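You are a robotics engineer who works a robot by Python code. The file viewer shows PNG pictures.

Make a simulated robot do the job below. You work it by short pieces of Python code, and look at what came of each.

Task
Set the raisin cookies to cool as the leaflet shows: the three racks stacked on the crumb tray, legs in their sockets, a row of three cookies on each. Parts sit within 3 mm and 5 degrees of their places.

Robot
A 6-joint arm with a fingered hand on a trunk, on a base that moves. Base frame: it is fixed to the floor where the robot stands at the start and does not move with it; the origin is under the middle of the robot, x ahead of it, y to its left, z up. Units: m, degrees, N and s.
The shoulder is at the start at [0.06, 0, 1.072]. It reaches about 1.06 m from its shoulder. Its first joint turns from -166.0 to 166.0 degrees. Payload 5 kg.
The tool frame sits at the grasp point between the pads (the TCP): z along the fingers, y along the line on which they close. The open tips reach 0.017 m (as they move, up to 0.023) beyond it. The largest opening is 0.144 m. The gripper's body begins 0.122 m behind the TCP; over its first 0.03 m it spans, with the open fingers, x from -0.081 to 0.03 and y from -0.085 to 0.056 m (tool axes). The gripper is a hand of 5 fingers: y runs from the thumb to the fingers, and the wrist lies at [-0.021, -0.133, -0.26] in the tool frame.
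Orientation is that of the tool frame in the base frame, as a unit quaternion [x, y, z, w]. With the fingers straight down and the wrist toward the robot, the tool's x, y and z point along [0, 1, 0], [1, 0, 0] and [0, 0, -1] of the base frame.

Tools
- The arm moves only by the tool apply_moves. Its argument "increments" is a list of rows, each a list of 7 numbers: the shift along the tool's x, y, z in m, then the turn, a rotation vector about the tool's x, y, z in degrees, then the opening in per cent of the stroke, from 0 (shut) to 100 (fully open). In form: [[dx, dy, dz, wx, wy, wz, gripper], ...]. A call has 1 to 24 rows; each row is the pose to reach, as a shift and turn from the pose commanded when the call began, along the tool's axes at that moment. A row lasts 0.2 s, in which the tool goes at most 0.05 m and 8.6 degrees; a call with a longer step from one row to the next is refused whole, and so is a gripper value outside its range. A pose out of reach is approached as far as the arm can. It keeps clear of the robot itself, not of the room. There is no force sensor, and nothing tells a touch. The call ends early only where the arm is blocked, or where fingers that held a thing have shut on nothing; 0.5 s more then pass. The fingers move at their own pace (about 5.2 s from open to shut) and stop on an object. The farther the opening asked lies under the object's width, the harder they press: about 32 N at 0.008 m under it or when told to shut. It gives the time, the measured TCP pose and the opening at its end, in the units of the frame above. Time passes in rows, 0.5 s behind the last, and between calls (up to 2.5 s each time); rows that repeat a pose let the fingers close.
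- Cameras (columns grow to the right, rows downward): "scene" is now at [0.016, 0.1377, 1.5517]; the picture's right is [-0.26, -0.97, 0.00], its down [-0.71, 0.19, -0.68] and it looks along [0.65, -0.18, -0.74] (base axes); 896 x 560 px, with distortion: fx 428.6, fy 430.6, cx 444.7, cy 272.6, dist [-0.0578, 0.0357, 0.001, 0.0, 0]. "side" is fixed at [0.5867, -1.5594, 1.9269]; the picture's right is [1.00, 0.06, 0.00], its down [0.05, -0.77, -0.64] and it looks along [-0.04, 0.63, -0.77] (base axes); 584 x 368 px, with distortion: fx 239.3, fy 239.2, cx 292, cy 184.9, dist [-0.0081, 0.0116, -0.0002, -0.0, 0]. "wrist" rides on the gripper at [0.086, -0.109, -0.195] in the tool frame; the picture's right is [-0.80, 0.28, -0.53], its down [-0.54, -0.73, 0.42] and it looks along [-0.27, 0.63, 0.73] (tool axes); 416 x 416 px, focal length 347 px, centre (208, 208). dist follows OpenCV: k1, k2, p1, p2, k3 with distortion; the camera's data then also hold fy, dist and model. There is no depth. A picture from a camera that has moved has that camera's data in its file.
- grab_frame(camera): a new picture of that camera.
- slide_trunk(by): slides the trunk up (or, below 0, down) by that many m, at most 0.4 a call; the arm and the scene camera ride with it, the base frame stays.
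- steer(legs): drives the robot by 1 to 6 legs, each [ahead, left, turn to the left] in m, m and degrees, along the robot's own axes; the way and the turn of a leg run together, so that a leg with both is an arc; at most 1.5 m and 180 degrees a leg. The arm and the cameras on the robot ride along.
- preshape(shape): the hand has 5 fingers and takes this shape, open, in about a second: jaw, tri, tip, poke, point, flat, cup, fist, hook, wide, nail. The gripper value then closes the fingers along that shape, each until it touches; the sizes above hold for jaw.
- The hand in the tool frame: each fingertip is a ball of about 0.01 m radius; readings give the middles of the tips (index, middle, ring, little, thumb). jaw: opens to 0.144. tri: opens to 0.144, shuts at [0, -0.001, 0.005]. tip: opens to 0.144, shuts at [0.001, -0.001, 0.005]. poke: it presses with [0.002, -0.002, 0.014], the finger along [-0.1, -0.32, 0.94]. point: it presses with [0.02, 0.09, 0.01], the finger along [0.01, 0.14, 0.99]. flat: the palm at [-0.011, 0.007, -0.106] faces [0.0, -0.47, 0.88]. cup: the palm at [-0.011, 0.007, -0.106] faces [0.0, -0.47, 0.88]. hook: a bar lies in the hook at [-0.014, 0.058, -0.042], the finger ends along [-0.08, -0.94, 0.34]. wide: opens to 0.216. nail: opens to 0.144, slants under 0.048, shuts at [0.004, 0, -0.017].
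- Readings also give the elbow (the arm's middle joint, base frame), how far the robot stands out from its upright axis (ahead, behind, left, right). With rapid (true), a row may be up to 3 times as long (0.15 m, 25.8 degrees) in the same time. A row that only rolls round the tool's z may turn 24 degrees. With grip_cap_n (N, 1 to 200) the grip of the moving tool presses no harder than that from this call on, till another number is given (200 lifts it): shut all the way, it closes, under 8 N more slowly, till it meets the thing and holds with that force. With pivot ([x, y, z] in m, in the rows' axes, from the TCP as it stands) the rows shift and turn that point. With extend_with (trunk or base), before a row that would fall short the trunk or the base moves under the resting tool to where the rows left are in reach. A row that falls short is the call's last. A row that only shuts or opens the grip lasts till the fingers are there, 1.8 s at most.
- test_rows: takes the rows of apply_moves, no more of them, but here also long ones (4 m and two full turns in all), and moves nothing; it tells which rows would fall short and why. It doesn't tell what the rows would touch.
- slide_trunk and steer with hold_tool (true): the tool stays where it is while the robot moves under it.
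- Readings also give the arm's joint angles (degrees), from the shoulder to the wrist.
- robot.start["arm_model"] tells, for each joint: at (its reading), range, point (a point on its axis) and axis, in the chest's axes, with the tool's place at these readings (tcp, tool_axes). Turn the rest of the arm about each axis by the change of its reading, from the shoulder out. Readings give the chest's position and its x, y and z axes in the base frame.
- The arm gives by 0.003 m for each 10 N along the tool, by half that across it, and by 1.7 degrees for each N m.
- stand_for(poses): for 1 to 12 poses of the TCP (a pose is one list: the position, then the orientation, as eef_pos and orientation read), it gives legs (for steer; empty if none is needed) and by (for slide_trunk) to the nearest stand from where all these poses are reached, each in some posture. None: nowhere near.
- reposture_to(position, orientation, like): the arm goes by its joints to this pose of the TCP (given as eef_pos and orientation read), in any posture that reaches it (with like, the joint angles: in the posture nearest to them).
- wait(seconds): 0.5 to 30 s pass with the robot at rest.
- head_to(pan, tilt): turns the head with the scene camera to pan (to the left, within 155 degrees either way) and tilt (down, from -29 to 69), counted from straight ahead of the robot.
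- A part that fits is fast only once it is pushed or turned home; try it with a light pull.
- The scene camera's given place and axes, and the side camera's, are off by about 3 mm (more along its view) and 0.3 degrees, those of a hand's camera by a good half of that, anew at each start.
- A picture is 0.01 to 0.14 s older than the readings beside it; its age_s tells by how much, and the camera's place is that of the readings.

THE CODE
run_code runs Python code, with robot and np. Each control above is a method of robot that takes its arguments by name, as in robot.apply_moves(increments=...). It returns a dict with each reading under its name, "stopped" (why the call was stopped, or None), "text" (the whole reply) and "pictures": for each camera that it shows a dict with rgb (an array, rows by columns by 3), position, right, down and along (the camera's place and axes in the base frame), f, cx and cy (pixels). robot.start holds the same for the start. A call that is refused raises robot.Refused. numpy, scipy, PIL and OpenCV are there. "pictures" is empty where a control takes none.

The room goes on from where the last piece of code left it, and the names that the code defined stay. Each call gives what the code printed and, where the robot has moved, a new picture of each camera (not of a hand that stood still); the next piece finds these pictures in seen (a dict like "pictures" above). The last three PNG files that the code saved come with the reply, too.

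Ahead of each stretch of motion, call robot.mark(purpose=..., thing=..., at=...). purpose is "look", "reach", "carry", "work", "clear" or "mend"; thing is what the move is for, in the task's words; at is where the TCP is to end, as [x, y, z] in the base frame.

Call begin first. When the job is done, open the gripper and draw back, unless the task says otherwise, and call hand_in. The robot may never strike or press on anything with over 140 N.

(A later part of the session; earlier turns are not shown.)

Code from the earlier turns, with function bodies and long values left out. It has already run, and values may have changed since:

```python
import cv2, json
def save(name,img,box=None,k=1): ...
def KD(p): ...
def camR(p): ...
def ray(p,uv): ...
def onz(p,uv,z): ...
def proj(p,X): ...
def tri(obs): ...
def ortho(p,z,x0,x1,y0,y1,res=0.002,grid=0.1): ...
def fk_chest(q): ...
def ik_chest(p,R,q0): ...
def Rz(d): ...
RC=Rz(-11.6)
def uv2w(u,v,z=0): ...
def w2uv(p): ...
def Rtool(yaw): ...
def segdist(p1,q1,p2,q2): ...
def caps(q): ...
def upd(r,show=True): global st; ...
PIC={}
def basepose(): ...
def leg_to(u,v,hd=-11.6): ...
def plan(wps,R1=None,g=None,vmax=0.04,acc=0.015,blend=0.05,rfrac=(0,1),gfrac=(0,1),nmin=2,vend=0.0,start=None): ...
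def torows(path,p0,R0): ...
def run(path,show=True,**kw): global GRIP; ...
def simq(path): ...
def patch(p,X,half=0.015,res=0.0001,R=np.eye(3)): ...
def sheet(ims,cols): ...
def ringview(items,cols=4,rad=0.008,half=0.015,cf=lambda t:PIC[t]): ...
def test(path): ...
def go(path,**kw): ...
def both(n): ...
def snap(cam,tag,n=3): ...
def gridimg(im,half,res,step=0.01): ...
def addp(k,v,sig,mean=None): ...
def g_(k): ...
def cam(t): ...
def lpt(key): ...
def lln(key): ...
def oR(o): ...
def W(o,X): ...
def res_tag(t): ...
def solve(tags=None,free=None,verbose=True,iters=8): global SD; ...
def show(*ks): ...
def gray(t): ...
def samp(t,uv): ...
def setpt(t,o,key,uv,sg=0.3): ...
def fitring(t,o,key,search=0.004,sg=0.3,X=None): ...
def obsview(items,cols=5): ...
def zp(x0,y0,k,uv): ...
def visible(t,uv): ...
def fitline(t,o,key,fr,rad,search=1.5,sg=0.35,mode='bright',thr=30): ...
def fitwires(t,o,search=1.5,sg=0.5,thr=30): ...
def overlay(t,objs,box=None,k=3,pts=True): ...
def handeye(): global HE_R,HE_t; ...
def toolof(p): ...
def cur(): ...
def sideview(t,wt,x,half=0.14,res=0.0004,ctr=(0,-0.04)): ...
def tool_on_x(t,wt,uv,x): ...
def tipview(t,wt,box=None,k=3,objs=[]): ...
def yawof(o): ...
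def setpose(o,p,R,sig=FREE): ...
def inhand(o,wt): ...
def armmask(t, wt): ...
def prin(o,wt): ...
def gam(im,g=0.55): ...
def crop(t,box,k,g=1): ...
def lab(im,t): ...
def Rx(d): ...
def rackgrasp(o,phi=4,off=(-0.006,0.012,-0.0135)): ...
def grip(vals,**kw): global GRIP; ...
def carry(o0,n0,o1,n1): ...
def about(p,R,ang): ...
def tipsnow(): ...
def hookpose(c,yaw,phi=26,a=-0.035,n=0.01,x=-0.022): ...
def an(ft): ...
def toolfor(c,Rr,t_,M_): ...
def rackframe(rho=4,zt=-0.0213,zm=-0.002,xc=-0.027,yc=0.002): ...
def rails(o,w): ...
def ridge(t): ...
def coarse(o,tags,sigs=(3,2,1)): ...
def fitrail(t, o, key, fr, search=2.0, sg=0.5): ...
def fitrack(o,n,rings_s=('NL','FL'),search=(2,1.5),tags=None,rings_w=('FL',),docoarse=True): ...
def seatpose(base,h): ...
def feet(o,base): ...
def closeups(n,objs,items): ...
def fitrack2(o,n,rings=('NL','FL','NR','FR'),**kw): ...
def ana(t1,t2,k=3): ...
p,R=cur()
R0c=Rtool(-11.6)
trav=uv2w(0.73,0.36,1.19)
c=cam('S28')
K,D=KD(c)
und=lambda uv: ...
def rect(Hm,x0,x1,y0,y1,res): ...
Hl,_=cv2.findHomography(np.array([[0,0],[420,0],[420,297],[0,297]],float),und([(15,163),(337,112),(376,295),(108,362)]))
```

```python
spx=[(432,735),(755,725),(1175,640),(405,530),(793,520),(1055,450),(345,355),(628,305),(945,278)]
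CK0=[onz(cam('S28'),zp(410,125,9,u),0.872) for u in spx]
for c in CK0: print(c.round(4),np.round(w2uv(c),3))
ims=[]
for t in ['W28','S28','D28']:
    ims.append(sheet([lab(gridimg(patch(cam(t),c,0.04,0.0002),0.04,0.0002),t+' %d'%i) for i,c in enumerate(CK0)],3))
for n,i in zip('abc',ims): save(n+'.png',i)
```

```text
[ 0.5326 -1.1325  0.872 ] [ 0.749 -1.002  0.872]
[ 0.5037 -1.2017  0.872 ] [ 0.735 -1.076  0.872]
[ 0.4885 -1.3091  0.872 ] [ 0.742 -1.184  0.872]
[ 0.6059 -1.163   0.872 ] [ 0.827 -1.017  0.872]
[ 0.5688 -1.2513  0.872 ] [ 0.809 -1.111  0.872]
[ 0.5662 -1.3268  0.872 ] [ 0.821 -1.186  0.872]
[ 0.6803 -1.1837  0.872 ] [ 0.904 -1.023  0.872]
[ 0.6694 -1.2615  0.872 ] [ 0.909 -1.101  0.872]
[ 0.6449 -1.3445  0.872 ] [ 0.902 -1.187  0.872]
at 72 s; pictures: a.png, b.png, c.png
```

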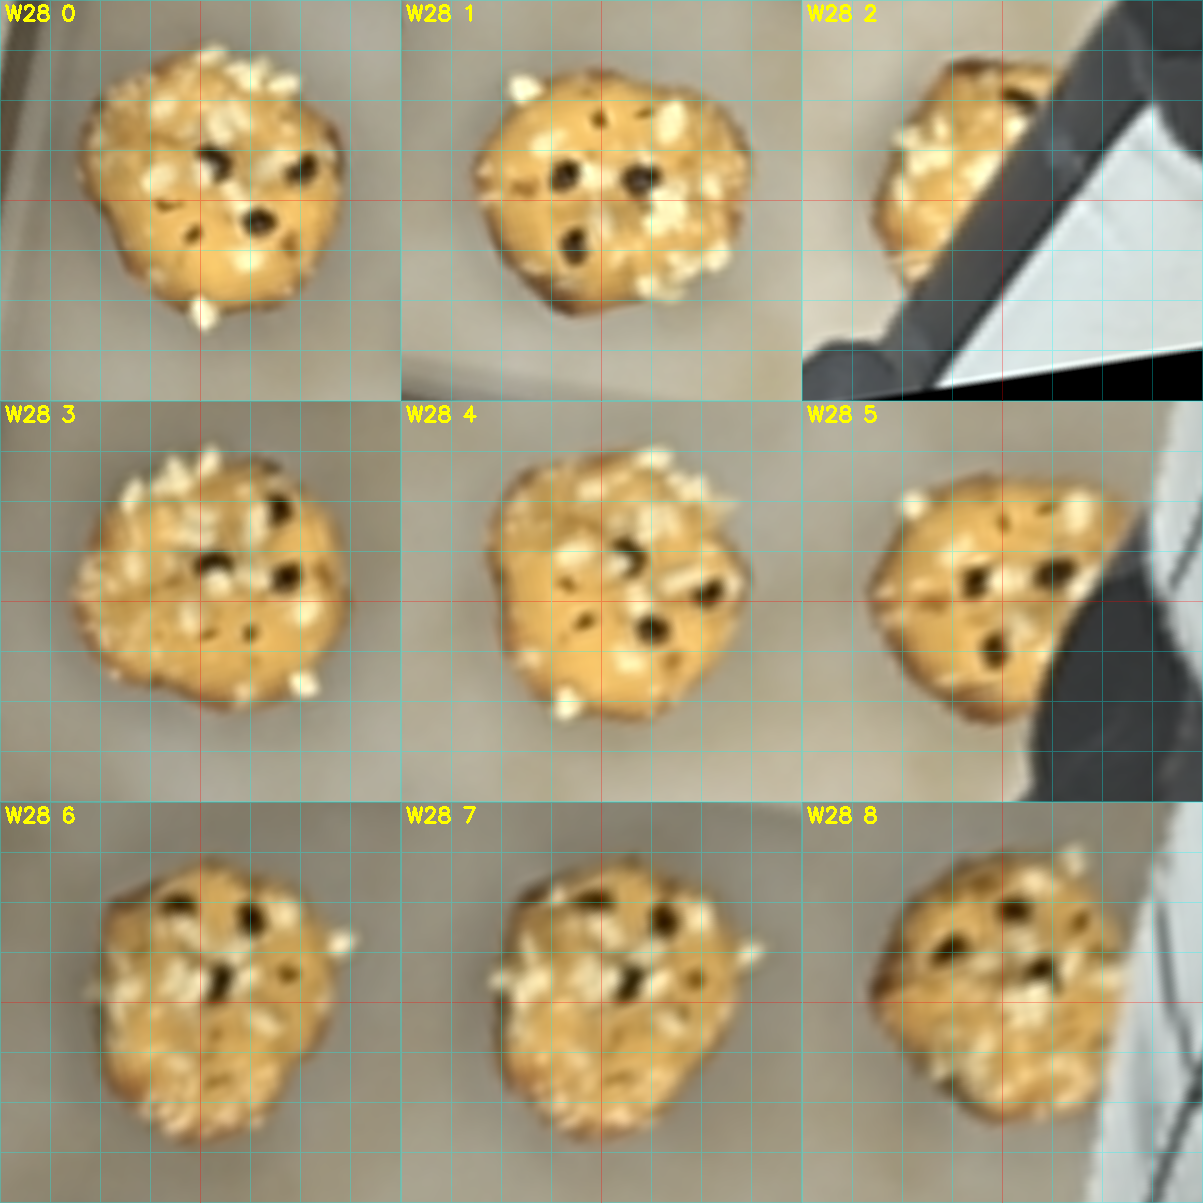

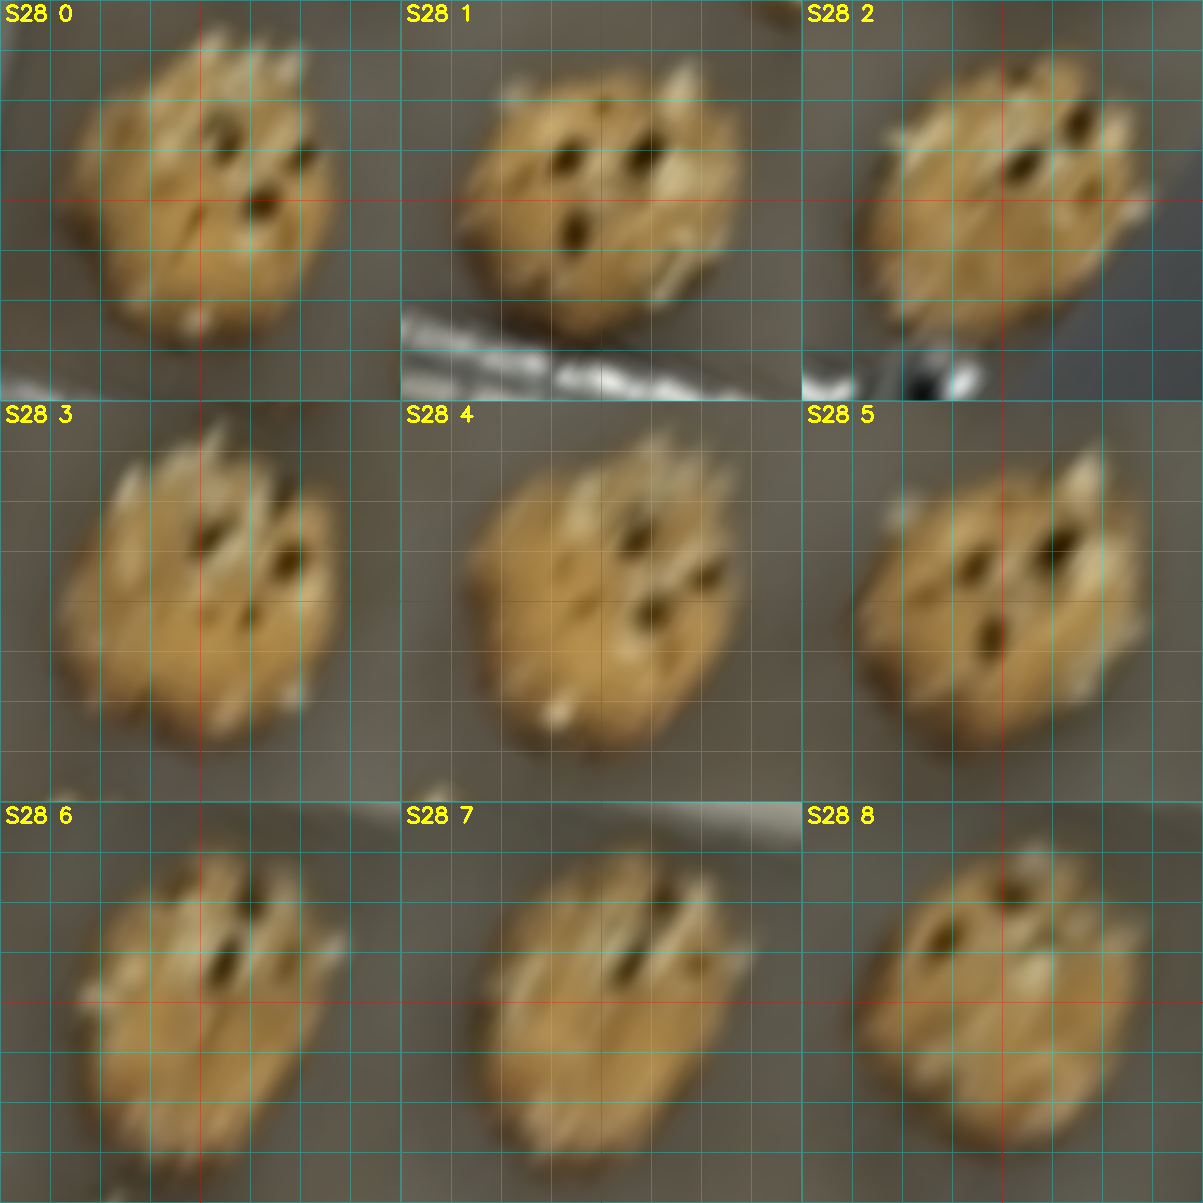

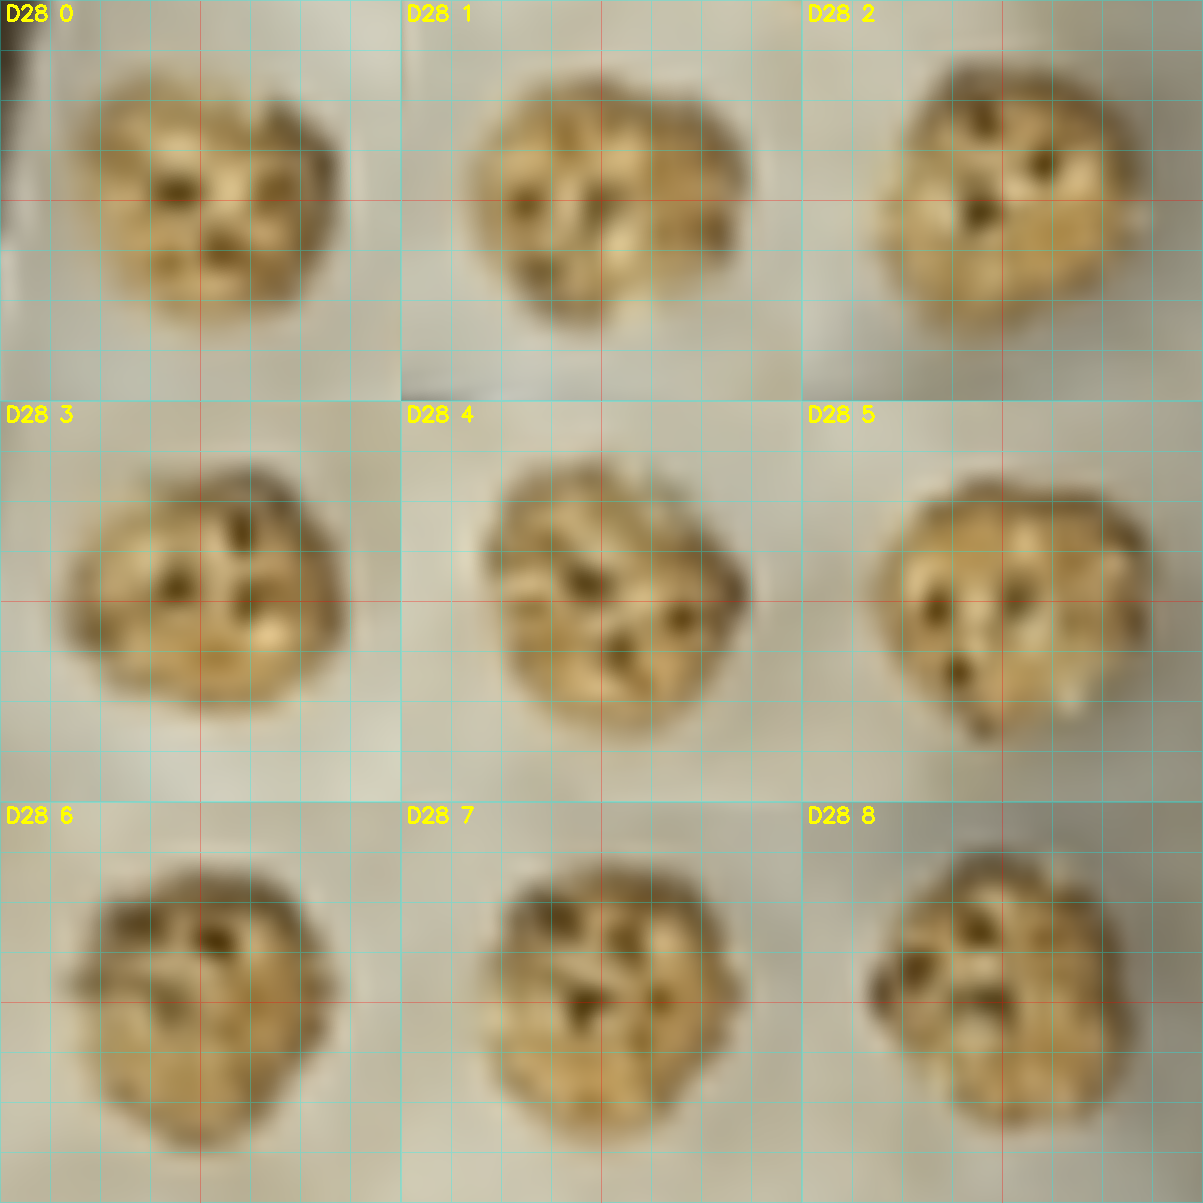

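```python
from scipy.optimize import least_squares
FE={'W28':{0:dict(c=(213,161),a=(259,221),b=(302,168),o=(203,314),s=(193,235)),1:dict(c=(640,178),a=(565,175),b=(573,246),o=(524,89),s=(600,120)),
3:dict(c=(213,564),a=(287,577),b=(280,509),o=(304,685),s=(251,633)),4:dict(c=(630,556),a=(653,630),b=(708,595),o=(566,704),s=(585,621)),5:dict(c=(1055,574),a=(975,582),b=(994,651),o=(911,503),s=(1003,523)),
6:dict(c=(220,982),a=(252,918),b=(177,905),o=(342,941),s=(288,974)),7:dict(c=(630,983),a=(664,921),b=(594,901),o=(750,951),s=(696,979)),8:dict(c=(1040,970),a=(1014,910),b=(950,949),o=(1074,860),s=(1080,920))},
'S28':{0:dict(c=(224,140),a=(262,203),b=(301,154),o=(195,320)),1:dict(c=(648,152),a=(568,159),b=(575,234),o=(513,95),s=(603,105)),2:dict(c=(1022,166),a=(1079,122),o=(1137,205),s=(1090,190)),
3:dict(c=(210,540),a=(290,560),o=(293,694),s=(251,615)),4:dict(c=(636,538),a=(653,613),b=(707,576),o=(557,712),s=(585,606)),5:dict(c=(1057,548),a=(975,567),b=(991,636),o=(902,511)),6:dict(c=(225,965),a=(251,905),o=(335,947)),7:dict(c=(628,966),a=(663,905),o=(740,960),s=(697,964)),8:dict(a=(1013,897),b=(944,940))},
'D28':{0:dict(c=(178,191),a=(222,252),b=(275,190)),1:dict(c=(597,203),a=(525,203),b=(540,272)),2:dict(c=(982,211),a=(1043,164),b=(984,120)),3:dict(c=(177,588),a=(248,601),b=(241,533)),4:dict(c=(588,583),a=(620,653),b=(682,618)),5:dict(c=(1016,600),a=(937,610),b=(958,672)),6:dict(c=(172,1005),a=(215,941),b=(140,925)),7:dict(c=(583,1003),a=(625,941),b=(555,918)),8:dict(c=(990,1000),a=(978,930),b=(917,970))}}
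FO=[]
for t in FE:
    for i in FE[t]:
        for k,(u,v) in FE[t][i].items():
            u-=i%3*401;v-=i//3*401;FO.append((t,i,k,proj(cam(t),CK0[i]+[0.04-v*.0002,0.04-u*.0002,0])[0]))
KS='cabos'
def unpack(x): return x[:27].reshape(9,3),x[27:42].reshape(5,3),x[42:44]
def f(x):
    P,F,dD=unpack(x);r=[]
    for t,i,k,uv in FO:
        X=np.r_[P[i,:2],0]+Rz(P[i,2])@F[KS.index(k)];r+=list((proj(CC[t],X)[0]-uv+(dD if t=='D28' else 0))/(0.3 if k!='c' else .5))
    return np.r_[r,F[0,:2]*1e4,F[1,1]*1e4,dD/0.3]
CC={t:cam(t) for t in FE}
y0=[]
for i in range(9):
    d=FE['D28'][i];y0.append(np.degrees(np.arctan2(d['c'][0]-d['a'][0],d['c'][1]-d['a'][1])))
x0=np.r_[np.c_[np.array(CK0)[:,:2],y0].ravel(),np.array([[0,0,.88],[.015,0,.878],[.01,.013,.877],[.02,-.02,.87],[.009,-.012,.877]]).ravel(),0,0]
s=least_squares(f,x0,x_scale='jac',loss='soft_l1');P,F,dD=unpack(s.x);print(P.round(4),(F*1000).round(1),dD,np.sqrt(np.mean(s.fun**2)))
print(np.sqrt(np.diag(np.linalg.inv(s.jac.T@s.jac)))[27:42].reshape(5,3).round(5))
```

```text
[[   0.5392   -1.134  -141.372 ]
 [   0.507    -1.2078   86.7089]
 [   0.4908   -1.3094  -51.8847]
 [   0.6113   -1.1645  -97.4797]
 [   0.5759   -1.2546 -160.0147]
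 [   0.5701   -1.3338   95.3034]
 [   0.6817   -1.1859  -25.7388]
 [   0.6711   -1.2642  -31.0665]
 [   0.6476   -1.3489   17.7978]] [[ -0.    0.  876.9]
 [ 14.8  -0.  875.6]
 [ 11.8  13.7 874.6]
 [ 22.3 -18.6 869.9]
 [  8.5 -11.7 875.4]] [-0.7798 -1.1455] 0.7604998327025143
[[0.0001 0.0001 0.0005]
 [0.0003 0.0001 0.0003]
 [0.0004 0.0002 0.0004]
 [0.0005 0.0004 0.0004]
 [0.0004 0.0003 0.0004]]
at 72 s; pictures: none, as the robot has not moved
```

```python
def orthouv(t,z,u0,u1,v0,v1,res=0.0005,grid=0.05):
    c=cam(t);us=np.arange(u1,u0,-res);vs=np.arange(v1,v0,-res);V,U=np.meshgrid(vs,us)
    Pw=np.stack([U.ravel(),V.ravel(),np.full(U.size,z)],1)@RC.T+uv2w(0,0,0)
    uv=proj(c,Pw).astype(np.float32);im=cv2.remap(c['rgb'],uv[:,0].reshape(U.shape),uv[:,1].reshape(U.shape),cv2.INTER_CUBIC).copy();ov=im.copy()
    for x in np.arange(np.ceil(u0/grid)*grid,u1,grid):
        r=int(round((u1-x)/res));cv2.line(ov,(0,r),(im.shape[1],r),(0,255,255),1)
        for m in(im,ov):cv2.putText(m,'%.2f'%x,(2,r-2),0,0.4,(255,255,0),1)
    for y in np.arange(np.ceil(v0/grid)*grid,v1,grid):
        r=int(round((v1-y)/res));cv2.line(ov,(r,0),(r,im.shape[0]),(0,255,255),1)
        for m in(im,ov):cv2.putText(m,'%.2f'%y,(r+2,12),0,0.4,(255,255,0),1)
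    return cv2.addWeighted(im,0.75,ov,0.25,0)
print(uv2w(0,0,0))
a=[lab(orthouv(t,z,0.62,1.02,-1.3,-0.9,0.0007),t+' %.3f'%z) for z in(0.863,0.885) for t in['W28','S28','D28']]
save('a.png',sheet(a,3))
```

```text
[0. 0. 0.]
at 72 s; pictures: a.png
```

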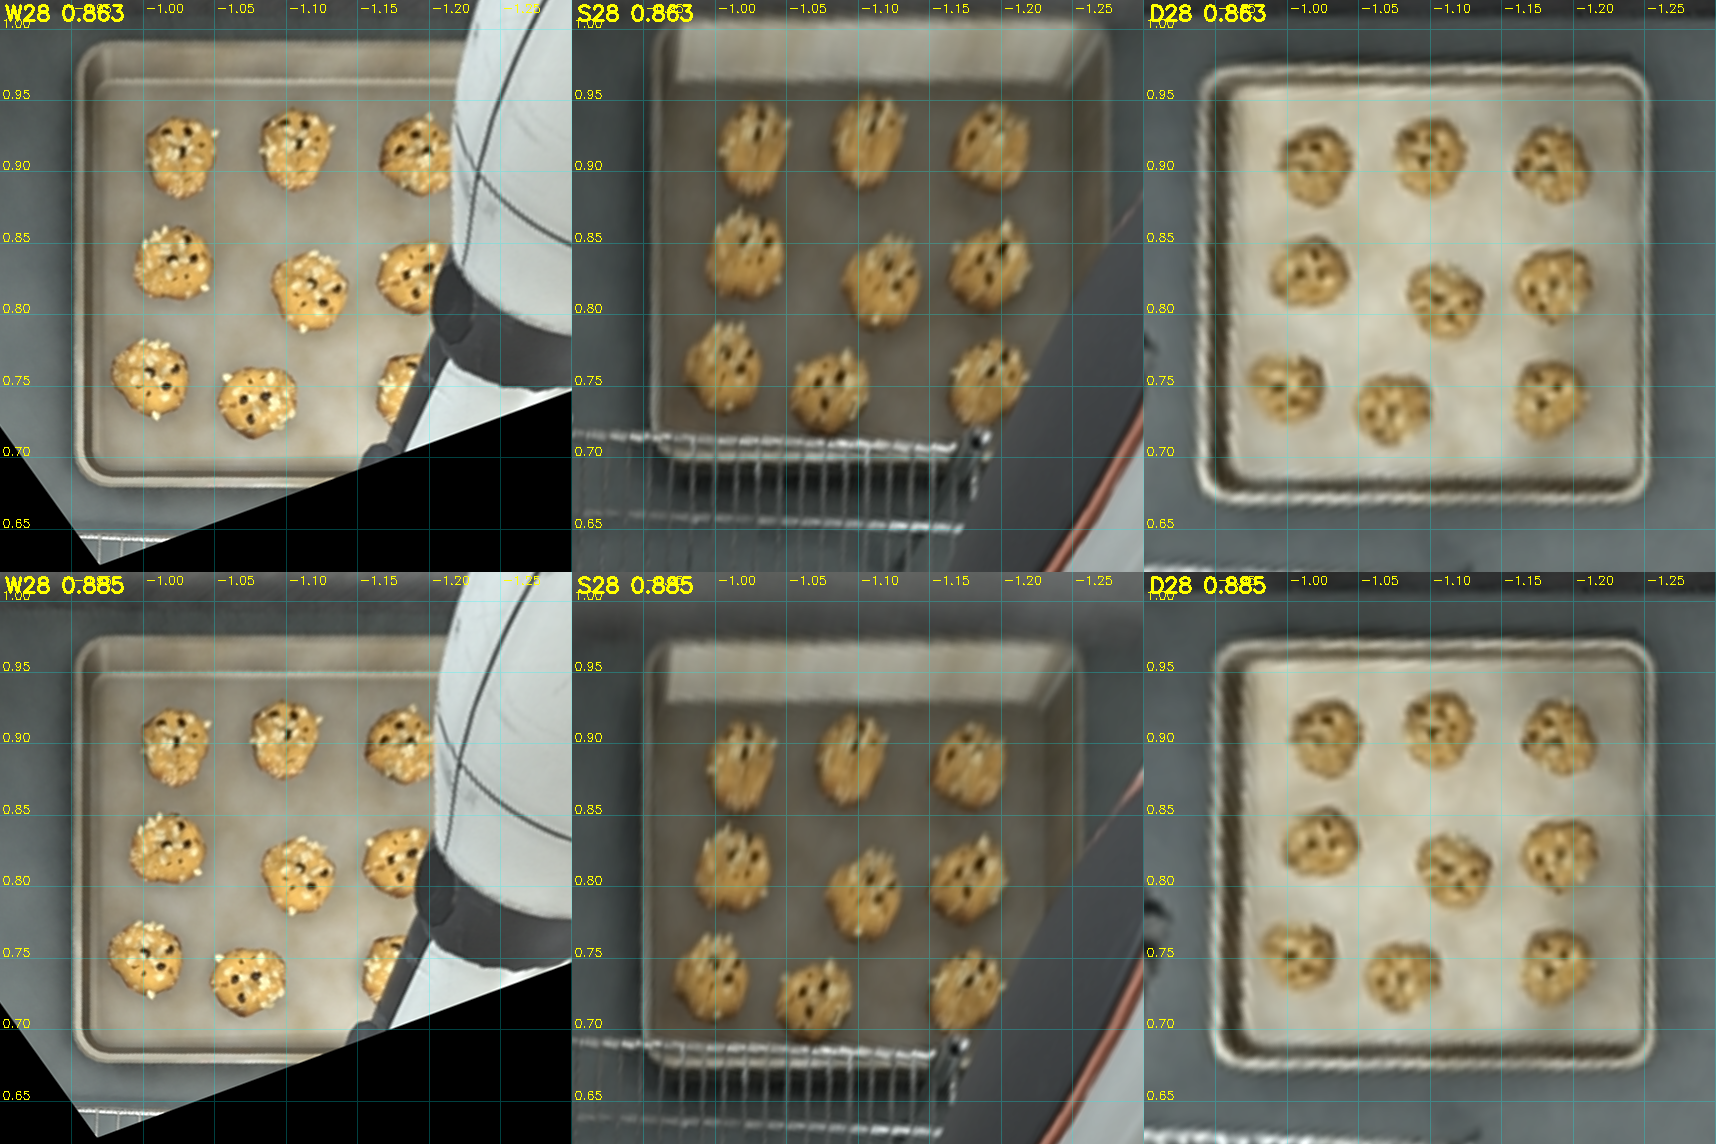

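```python
robot.mark(purpose='reach',thing='raisin cookie',at=[0.5759,-1.2546,0.88])
r=upd(robot.preshape(shape='tri'));GRIP=100
print(r['text']);print(tipsnow().round(4))
both(29);snap('side','D29')
save('a.png',tipview('W29','W29',None,2));save('b.png',tipview('D29','W29',(200,140,360,300),6))
```

```text
{'stopped': None, 't': 73.2, 'eef_pos': [0.5084, -1.1352, 1.1901], 'orientation': [0.769, 0.639, 0.003, -0.002], 'grip_width': 0.1392, 'joint angles': [12.9, 9.7, 0.0, 63.5, -15.2, 83.9, -38.1], 'robot x, y, heading': [-0.1244, -0.921, -11.2], 'chest position': [-0.1239, -0.9238, 0.9528]}
t: 73.2
eef_pos: [0.5084, -1.1352, 1.1901]
orientation: [0.769, 0.639, 0.003, -0.002]
grip_width: 0.1392
shape: tri
fingertips: [[0.0115, 0.082, 0.0053], [-0.0121, 0.0823, 0.0057], [-0.0361, -0.0102, -0.0752], [-0.0524, -0.0131, -0.081], [0.0002, -0.0836, 0.0024]]
joint angles: [12.9, 9.7, 0.0, 63.5, -15.2, 83.9, -38.1]
elbow: [0.0244, -0.9765, 1.2942]
trunk travel left (down, up): [-0.361, 0.229]
robot x, y, heading: [-0.1244, -0.921, -11.2]
stands out: [0.77, 0.319, 0.319, 0.319]
chest position: [-0.1239, -0.9238, 0.9528]
chest axes: [[0.9803, -0.1976, -0.0009], [0.1976, 0.9803, -0.0001], [0.0009, 0.0, 1.0]]
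head pan, tilt: [-14.9, 47.4]
[[ 0.0131  0.0817  0.0062]
 [-0.0112  0.0821  0.0071]
 [-0.0351 -0.0098 -0.0742]
 [-0.0509 -0.013  -0.0802]
 [ 0.001  -0.0828  0.0038]]
at 73 s; pictures: scene, wrist, side, a.png, b.png
```

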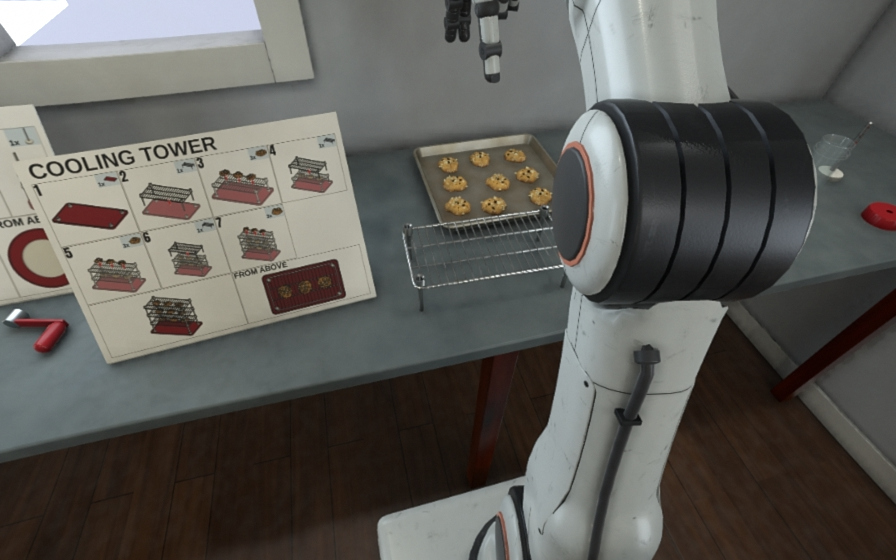

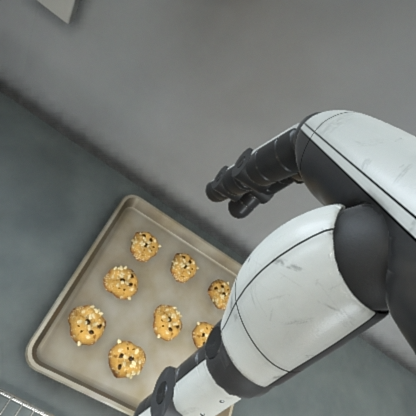

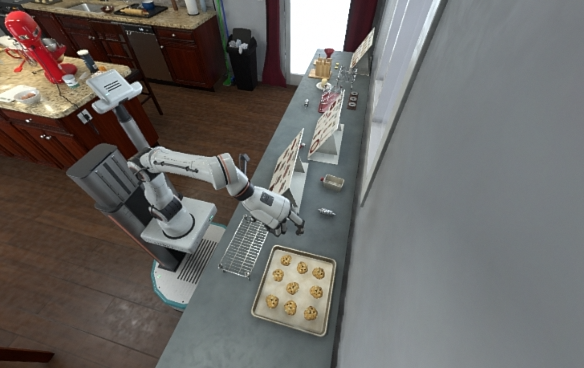

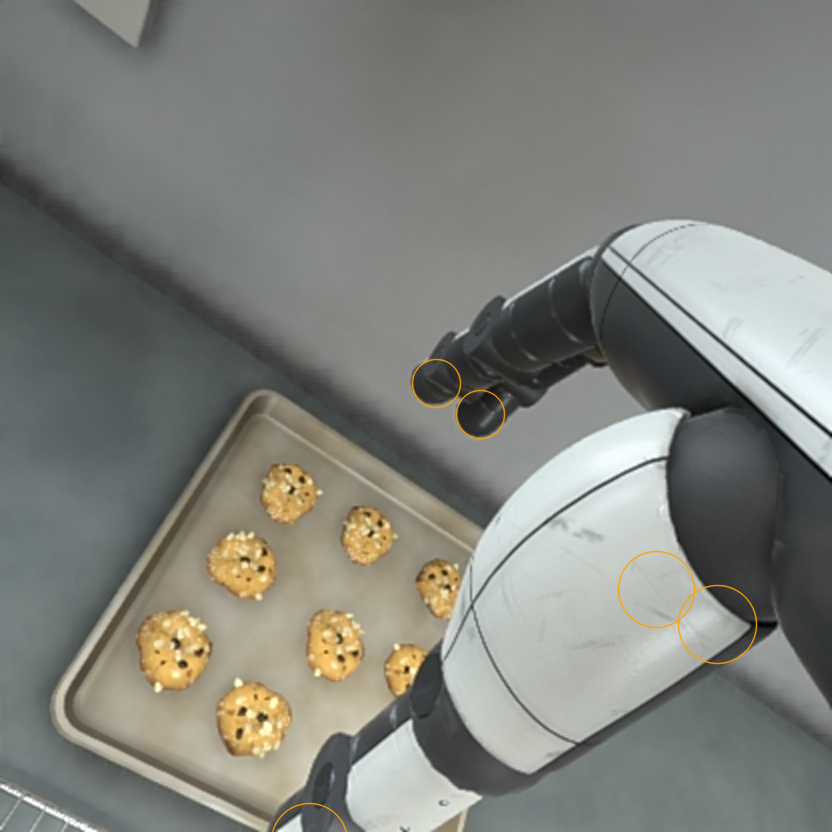

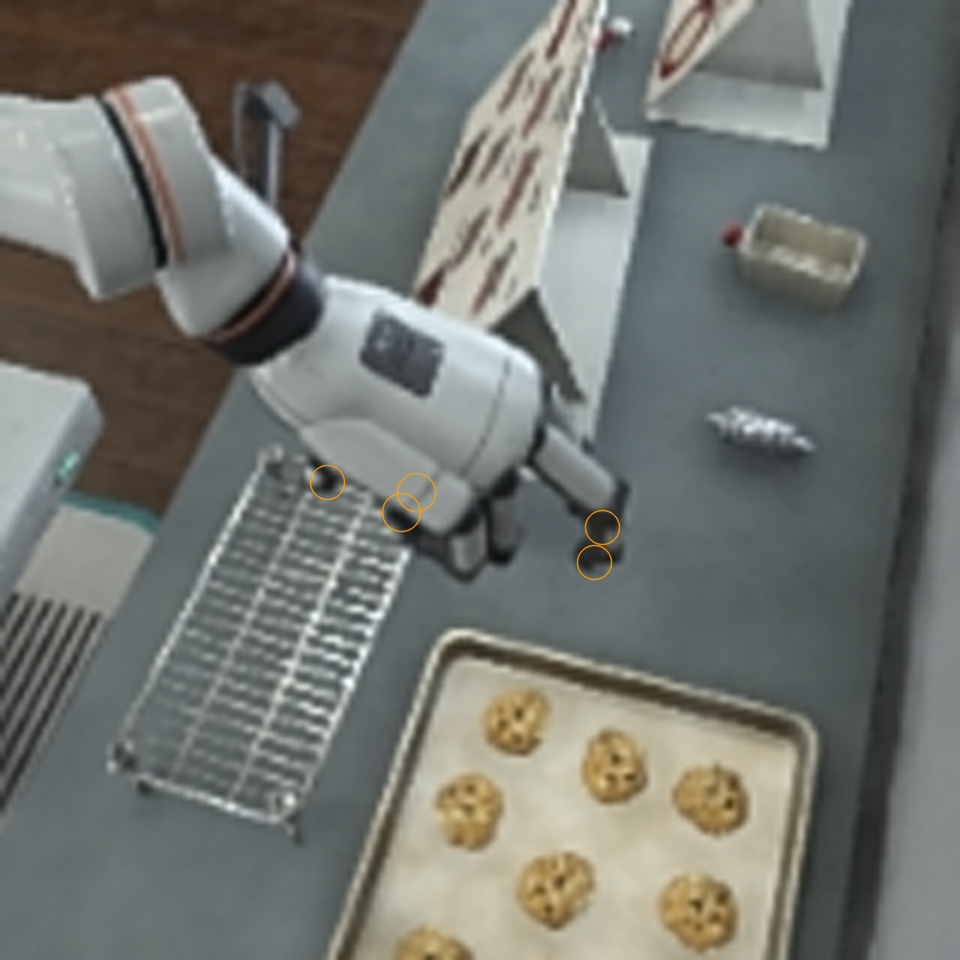

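```python
from scipy.ndimage import map_coordinates
ZF=0.863
def chroma(rgb):
    a=rgb.astype(float);return (a[...,0]-a[...,2])/(a.sum(-1)/3+20)
def silpts(t,X,n=60,rmin=0.015,rmax=0.036):
    c=cam(t);out=[];a=c['rgb'].astype(float);ch=a[...,0]-a[...,2];cn=chroma(c['rgb'])
    for th in np.arange(n)*2*np.pi/n:
        rr=np.linspace(rmin,rmax,106);uv=proj(c,X+np.outer(rr,[np.cos(th),np.sin(th),0]))
        v=map_coordinates(cn,[uv[:,1],uv[:,0]],order=3,mode='nearest');bg=np.median(v[-12:]);fg=np.percentile(v[:45],75)
        if fg-bg<0.25 or bg<0.03: continue
        j=np.where(v>(fg+bg)/2)[0][-1]
        if j<100: out.append(uv[j])
    return np.array(out)
PC=P.copy();FC=F.copy()
SIL={(t,i):silpts(t,np.r_[P[i,:2],0.868]+Rz(P[i,2])@[0.001,-0.003,0]) for t in['W28','S28','D28'] for i in range(9) if not(t=='W28' and i in(2,5,8))}
NF=7
def rad(th,fc): return fc[0]+sum(fc[2*k-1]*np.cos(k*th)+fc[2*k]*np.sin(k*th) for k in range(1,NF+1))
def surf(fc,pr,nth=90,h=0.013):
    z1,e=pr;s=np.linspace(0,np.pi/2*0.9,14);rho=np.r_[1-z1/0.025*0.5,np.cos(s)**(2/e)];z=np.r_[0,z1+(h-z1)*np.sin(s)**(2/e)]
    th=np.arange(nth)*2*np.pi/nth;r=rad(th,fc)
    return np.stack([np.outer(rho,r*np.cos(th)),np.outer(rho,r*np.sin(th)),np.outer(z,th*0+1)],-1)
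def silres(c,Sw,cen,pts):
    u0=proj(c,cen)[0];U=proj(c,Sw.reshape(-1,3)).reshape(Sw.shape[0],-1,2)-u0;d=pts-u0;a=np.arctan2(d[:,1],d[:,0])
    return np.hypot(*d.T)-np.max([np.interp(a,np.arctan2(u[:,1],u[:,0]),np.hypot(*u.T),period=2*np.pi) for u in U],0)
O0=np.array([0.001,-0.003,0])
def f(x):
    S=surf(x[:15],x[15:17]);r=[]
    for (t,i),pts in SIL.items():
        o=np.r_[PC[i,:2],ZF]+Rz(PC[i,2])@O0
        r.append(silres(CC[t],S@Rz(PC[i,2]).T+o,o+[0,0,.005],pts-(dD if t=='D28' else 0))-x[17+'WSD'.index(t[0])])
    return np.r_[np.concatenate(r)/0.3,x[17:]/0.2]
x0=np.r_[0.025,np.zeros(14),0.003,2.3,0,0,0]
s=least_squares(f,x0,x_scale=[.001]*16+[.3]*4,loss='cauchy');print((s.x[:16]*1000).round(2),s.x[16:],np.median(abs(s.fun)))
fc=s.x[:15];pr=s.x[15:17];th=np.radians(np.arange(0,360,15));print(np.c_[np.degrees(th),rad(th,fc)*1000,(rad(th,fc)+rad(th+np.pi,fc))*1000].round(1))
S=surf(fc,pr);print('bbox',(S.reshape(-1,3).min(0)*1000).round(1),(S.reshape(-1,3).max(0)*1000).round(1))
ims=[]
for (t,i),pts in list(SIL.items())[:15]:
    o=np.r_[PC[i,:2],ZF]+Rz(PC[i,2])@O0;u=proj(CC[t],o+[0,0,.005])[0].astype(int);h=25 if t[0]=='W' else 15;k=150//h;im=crop(t,(u[0]-h,u[1]-h,u[0]+h,u[1]+h),k).copy()
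    T=lambda uv:np.round(((uv-(u-h)+.5)*k-.5)).astype(np.int32)
    for p in T(pts): cv2.circle(im,tuple(map(int,p)),2,(255,0,255),-1)
    for j in(1,5): cv2.polylines(im,[T(proj(CC[t],S[j]@Rz(PC[i,2]).T+o))],True,(0,255,0),1)
    ims.append(im)
save('a.png',sheet(ims,5))
```

```text
[25.66  1.49  2.92  1.66  0.75 -0.68 -0.61 -0.   -0.17  0.59  0.17 -0.12  0.21  0.03 -0.05  2.11] [ 3.0401 -0.3528 -0.1111 -0.2394] 0.7772699912014046
[[  0.   28.6  54.4]
 [ 15.   29.1  55.1]
 [ 30.   28.8  54.2]
 [ 45.   28.9  52.4]
 [ 60.   29.6  51. ]
 [ 75.   29.7  49.9]
 [ 90.   27.9  48.2]
 [105.   25.4  47. ]
 [120.   24.5  47.8]
 [135.   25.5  50.2]
 [150.   26.3  52.2]
 [165.   26.   53.3]
 [180.   25.8  54.4]
 [195.   26.   55.1]
 [210.   25.4  54.2]
 [225.   23.5  52.4]
 [240.   21.4  51. ]
 [255.   20.3  49.9]
 [270.   20.4  48.2]
 [285.   21.6  47. ]
 [300.   23.3  47.8]
 [315.   24.7  50.2]
 [330.   25.9  52.2]
 [345.   27.3  53.3]]
bbox [-25.8 -20.9   0. ] [28.8 28.8 12.9]
at 73 s; pictures: a.png
```

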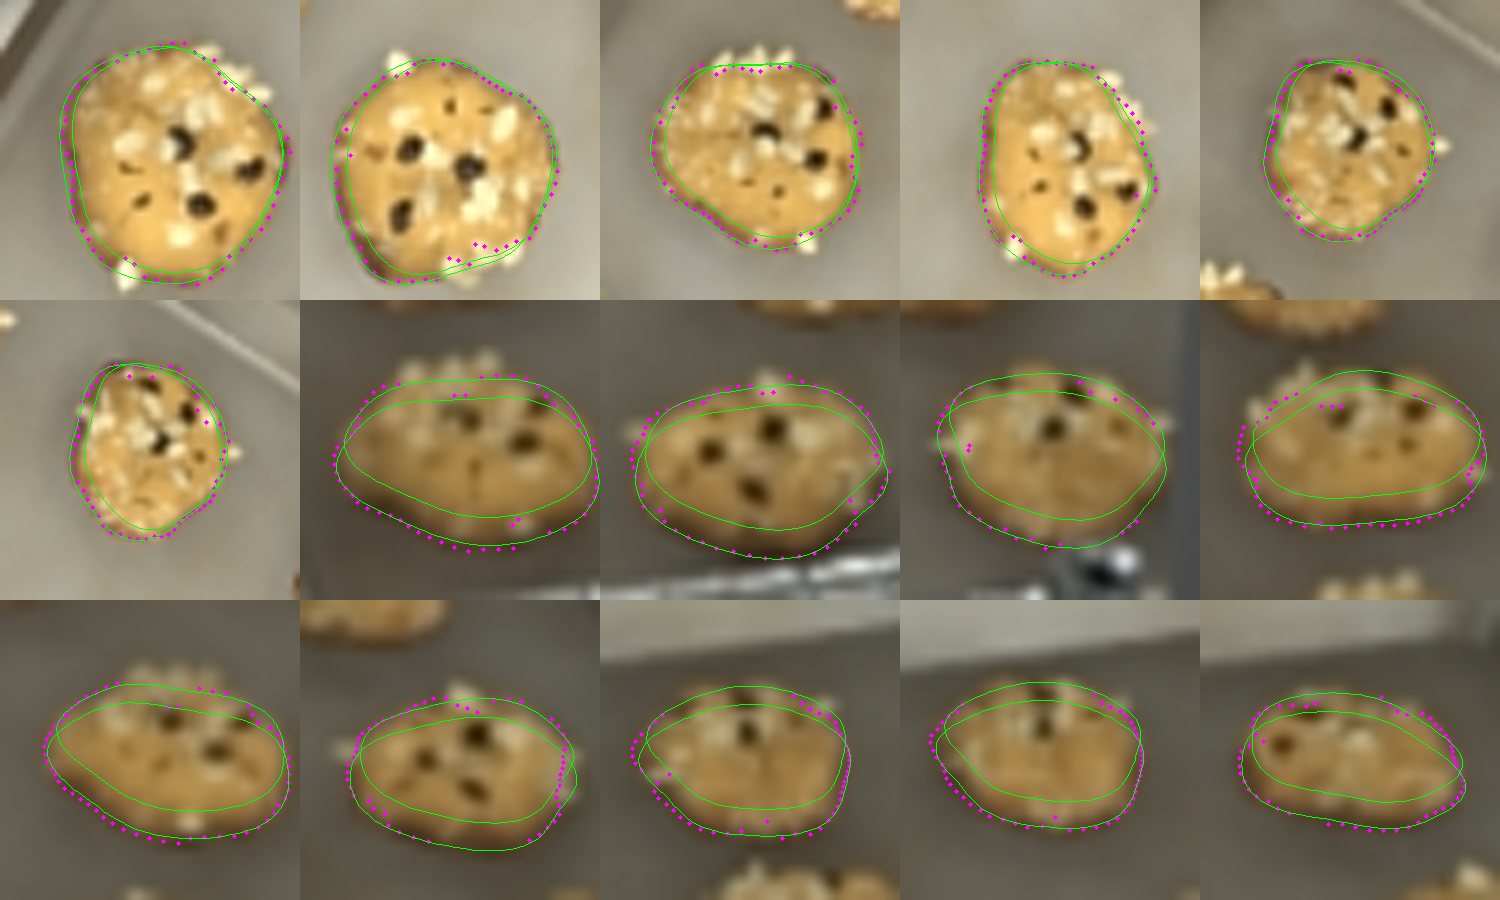

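```python
# re-centre the model on the centroid
th=np.arange(360)*np.pi/180;rr=rad(th,fc)-0.0003;xy=np.c_[rr*np.cos(th),rr*np.sin(th)];cen=(xy*(rr**2)[:,None]).sum(0)/(rr**2).sum()*2/3
xy-=cen;a_=np.arctan2(xy[:,1],xy[:,0]);A_=np.c_[np.ones(360),np.array([[np.cos(k*a_),np.sin(k*a_)] for k in range(1,NF+1)]).reshape(-1,360).T]
CFC=np.linalg.lstsq(A_,np.hypot(*xy.T),rcond=None)[0];CPR=pr.copy();off=O0+np.r_[cen,0]
CF={k:FC[j]-off-[0,0,ZF] for j,k in enumerate(KS)};print({k:(v*1000).round(1) for k,v in CF.items()})
CK={i:(np.r_[PC[i,:2],ZF]+Rz(PC[i,2])@off,Rz(PC[i,2])) for i in range(9)}
LEFT=set(range(9))
def outline(ck,n=120):
    th=np.arange(n)*2*np.pi/n;r=rad(th,CFC);return np.c_[r*np.cos(th),r*np.sin(th),0*th]@ck[1].T+ck[0]
def graspfit(i,yaw,gap=0.005,left=None):
    R=Rtool(yaw);L=((outline(CK[i],360)-CK[i][0])@R)[:,:2];rb=0.0085
    def stop(x,s):
        m=abs(L[:,0]-x)<rb;y=s*L[m,1]+np.sqrt(rb**2-(L[m,0]-x)**2);j=y.argmax();return s*y[j],np.degrees(np.arcsin((x-L[m,0][j])/rb))
    (yi,ai),(ym,am),(yt,at)=stop(.012,1),stop(-.012,1),stop(0,-1)
    yc=((yi+ym)/2+yt)/2;half=max(yi-yc,ym-yc,yc-yt)+gap;c=CK[i][0]+R[:,1]*yc
    tips=[c+R@[x,y,0] for x,y in[(.012,half),(-.012,half),(0,-half)]];cl=[]
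    for T_ in tips:
        u,v=w2uv(T_)[:2];d=[min(u-.686,.965-u,v+1.245,-.963-v)-.011]
        d+=[np.linalg.norm(outline(CK[j])-T_,axis=1).min()-.010 for j in (LEFT if left is None else left) if j!=i];cl.append(min(d))
    return dict(c=c,g=(2*half-.0216)/.144*100,cl=np.round(np.array(cl)*1000),ang=np.round([ai,am,at]),dy=round((yi-ym)*1000,1),w=round(((yi+ym)/2-yt)*1000,1))
for i in range(9):
    print(i,np.round(w2uv(CK[i][0])[:2],3),round(PC[i,2]))
    for yaw in range(-60,41,10):
        g=graspfit(i,yaw)
        if g['cl'].min()>4: print('   ',yaw,round(g['g']),g['cl'],g['ang'],g['dy'],g['w'])
```

```text
{'c': array([-2.6,  0.2, 13.9]), 'a': array([12.2,  0.2, 12.6]), 'b': array([ 9.2, 13.9, 11.6]), 'o': array([ 19.7, -18.4,   6.9]), 's': array([  5.9, -11.5,  12.4])}
0 [ 0.754 -1.004] -141
    -50 38 [ 9. 20.  6.] [ 31. -19.   7.] -3.9 62.5
    -40 38 [ 8. 19. 12.] [ 15. -17.   7.] -3.7 63.0
    -30 38 [ 9. 15. 18.] [  8. -13.   8.] -1.8 64.0
    -20 37 [11. 12. 19.] [ 10. -10.   5.] 0.6 64.6
    -10 39 [15.  8. 17.] [ 14. -11.   2.] 2.9 64.8
    0 40 [11.  7. 17.] [ 15. -21.   2.] 4.3 65.0
    10 40 [ 5.  8. 19.] [ 18. -36.   5.] 3.8 65.8
1 [ 0.739 -1.079] 87
    -60 40 [ 7. 22. 16.] [ 36. -23.  -1.] -2.3 67.1
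    -50 41 [ 7. 15. 10.] [ 36. -19.   2.] -4.5 66.4
    -40 42 [ 9. 10.  5.] [ 27. -12.   2.] -5.3 66.1
    10 37 [16. 18.  6.] [ 18. -23. -12.] 2.7 62.7
    20 37 [10. 24. 10.] [ 17. -28.  -9.] 2.6 61.9
    30 37 [ 5. 26. 15.] [ 17. -29.   7.] 2.0 62.3
2 [ 0.746 -1.186] -52
    -60 39 [14. 12. 22.] [ 23. -25.   4.] 0.5 67.9
    -50 40 [ 9. 15. 17.] [ 24. -24.   4.] -0.5 68.2
    -40 41 [ 5. 19. 12.] [ 22. -23.   7.] -1.3 68.7
    -20 40 [ 6. 11.  7.] [ 15. -17.  -3.] -0.8 69.1
    -10 39 [10.  7.  8.] [ 18. -15.  -9.] 0.1 68.2
    0 39 [15.  5. 10.] [ 20. -17. -15.] 0.8 66.7
    10 37 [22.  5. 13.] [ 24. -23. -14.] 0.6 65.0
    20 36 [23.  8. 17.] [ 32. -25.  -8.] -0.6 63.5
    30 37 [24. 13. 21.] [ 35. -24.   0.] -2.4 62.7
    40 38 [27. 18. 18.] [ 29. -21.   6.] -3.9 62.5
3 [ 0.833 -1.02 ] -97
    -60 40 [ 7. 29. 16.] [ 17. -16.  -8.] -0.3 68.7
    30 38 [13.  9. 29.] [12. -9.  2.] 2.0 64.8
    40 40 [ 9. 14. 28.] [ 16. -15.   2.] 3.9 64.9
4 [ 0.814 -1.114] -160
    -50 38 [30.  8. 12.] [  8. -13.   6.] -2.1 63.9
    -40 37 [27. 13.  9.] [ 10. -10.   6.] 0.3 64.5
    -30 39 [24. 20.  7.] [ 13. -11.   3.] 2.6 64.8
    -20 40 [23. 26.  8.] [ 17. -19.   3.] 4.2 64.9
    -10 40 [24. 27. 12.] [ 17. -34.   3.] 3.9 65.7
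    0 40 [28. 23. 18.] [ 16. -34.   3.] 2.7 67.0
    10 41 [32. 21. 24.] [ 15. -28.   3.] 1.9 68.3
    20 41 [27. 22. 25.] [ 17. -24.  -0.] 1.7 69.0
    30 41 [22. 25. 23.] [ 20. -23.  -3.] 1.5 69.0
    40 40 [19. 30. 21.] [ 28. -25.  -6.] 0.5 68.3
5 [ 0.826 -1.189] 95
    -60 39 [15.  8. 12.] [ 31. -26.  -5.] -0.3 67.9
    -50 40 [ 9. 11. 17.] [ 34. -24.  -2.] -2.6 67.0
    -40 41 [ 6. 15. 11.] [ 35. -21.   1.] -4.7 66.4
    -30 41 [ 5. 17.  6.] [ 26. -15.   4.] -5.3 66.1
    0 37 [20.  9.  7.] [13. -6. -5.] 0.1 64.9
    10 38 [25.  8. 11.] [ 14. -13. -11.] 1.9 63.7
    20 37 [24. 11. 16.] [ 16. -25. -13.] 2.7 62.6
    30 37 [17. 15. 20.] [ 18. -29.  -7.] 2.5 61.9
    40 37 [11. 21. 16.] [ 18. -30.   9.] 1.9 62.5
6 [ 0.909 -1.026] -26
    -60 39 [11.  9. 22.] [ 16. -24.  10.] 1.4 66.2
    -50 40 [ 8. 13. 15.] [ 18. -23.   7.] 1.4 67.3
    -40 40 [ 6. 17.  9.] [ 22. -23.   4.] 1.0 67.8
    10 40 [15.  6.  6.] [ 18. -15.  -6.] -0.4 68.8
    20 39 [20.  7. 13.] [ 17. -16. -12.] 0.4 67.7
    30 38 [18.  9. 20.] [ 23. -20. -14.] 0.8 66.1
    40 37 [15. 13. 22.] [ 27. -23. -14.] 0.2 64.4
7 [ 0.914 -1.105] -31
    -60 39 [ 6. 18. 21.] [ 16. -22.   9.] 1.4 66.9
    40 36 [11.  8. 23.] [ 29. -25.  -8.] -0.5 63.6
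8 [ 0.908 -1.19 ] 18
    -60 37 [13.  9. 29.] [ 18. -21. -12.] 2.6 62.8
    -50 37 [10. 12. 23.] [ 17. -28. -11.] 2.6 62.0
    -40 37 [ 8. 16. 19.] [ 19. -29.   5.] 2.1 62.2
    -30 37 [ 7. 14. 14.] [ 16. -27.  14.] 1.6 63.8
    -20 38 [ 7. 10. 11.] [ 18. -26.  11.] 1.4 65.6
    -10 39 [8. 7. 8.] [ 17. -22.   9.] 1.4 67.0
    0 40 [11.  6.  8.] [ 20. -21.   2.] 1.2 67.7
    10 39 [15.  6. 11.] [ 24. -24.   3.] 0.5 67.9
    20 40 [20.  7. 15.] [ 25. -23.   6.] -0.6 68.2
    30 41 [18.  9. 16.] [ 23. -22.   6.] -1.4 68.7
    40 41 [14. 13. 11.] [ 20. -19.   3.] -1.4 69.2
at 73 s; pictures: none, as the robot has not moved
```

```python
g=graspfit(0,-20);tg=g['c']+[0,0,0.017]
robot.mark(purpose='reach',thing='raisin cookie',at=tg.tolist())
r=go(plan([tg+[0,0,0.03]],Rtool(-20),g=38,vmax=0.03,nmin=16,gfrac=(0,0.9)))
print(r['fingertips'],tipsnow().round(4))
both(30);snap('side','D30')
def ckview(t,cks,half=None,k=None,tips=None,X=None):
    c=cam(t);X=cks[0][0]+[0,0,.006] if X is None else X;u=np.round(proj(c,X)[0]).astype(int);sc=c['f']/((X-c['position'])@c['along']);h=int((half or .06)*sc);k=600/(2*h)
    M=np.array([[k,0,300-k*u[0]],[0,k,300-k*u[1]]]);im=cv2.warpAffine(c['rgb'],M,(600,600),flags=cv2.INTER_CUBIC);T=lambda P_:np.round((proj(c,P_)*k+M[:,2])*16).astype(np.int32)
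    S=surf(CFC,CPR)
    for p,R in cks:
        cv2.polylines(im,[T(S[1]@R.T+p)],True,(0,255,0),1,cv2.LINE_AA,4)
        for f_ in CF.values(): cv2.circle(im,tuple(map(int,T(p+R@f_)[0])),40,(255,0,255),-1,cv2.LINE_AA,4)
    if tips is not None:
        for X_ in tips: cv2.circle(im,tuple(map(int,T(X_)[0])),int(16*k*.01*c['f']/((X_-c['position'])@c['along'])),(0,200,255),1,cv2.LINE_AA,4)
    return lab(im,t)
def tipsw():
    p,R=cur();return (tipsnow()@R.T+p)[[0,1,4]]
tw=tipsw();save('a.png',sheet([ckview(t+'30',[CK[0]],tips=tw,half=.07) for t in 'WSD'],3))
```

```text
t 76.8 rows 16 pos [0.5357, -1.1341, 0.9098] err mm [-1.   1.3 -0.1] rot err [0.3  0.17 0.05] w 0.0534 q [9.0, 10.9, 0.0, 101.5, -8.3, 35.7, -10.0] chest [-0.1238, -0.9238, 0.9528]
[[0.0134, 0.0367, 0.0058], [-0.0112, 0.0374, 0.006], [-0.0361, -0.0103, -0.0777], [-0.0519, -0.012, -0.0883], [0.0008, -0.0378, 0.0042]] [[ 0.0134  0.038   0.0067]
 [-0.0113  0.0374  0.0066]
 [-0.0353 -0.0095 -0.0772]
 [-0.0521 -0.0119 -0.0873]
 [ 0.     -0.0369  0.005 ]]
at 77 s; pictures: scene, wrist, side, a.png
```

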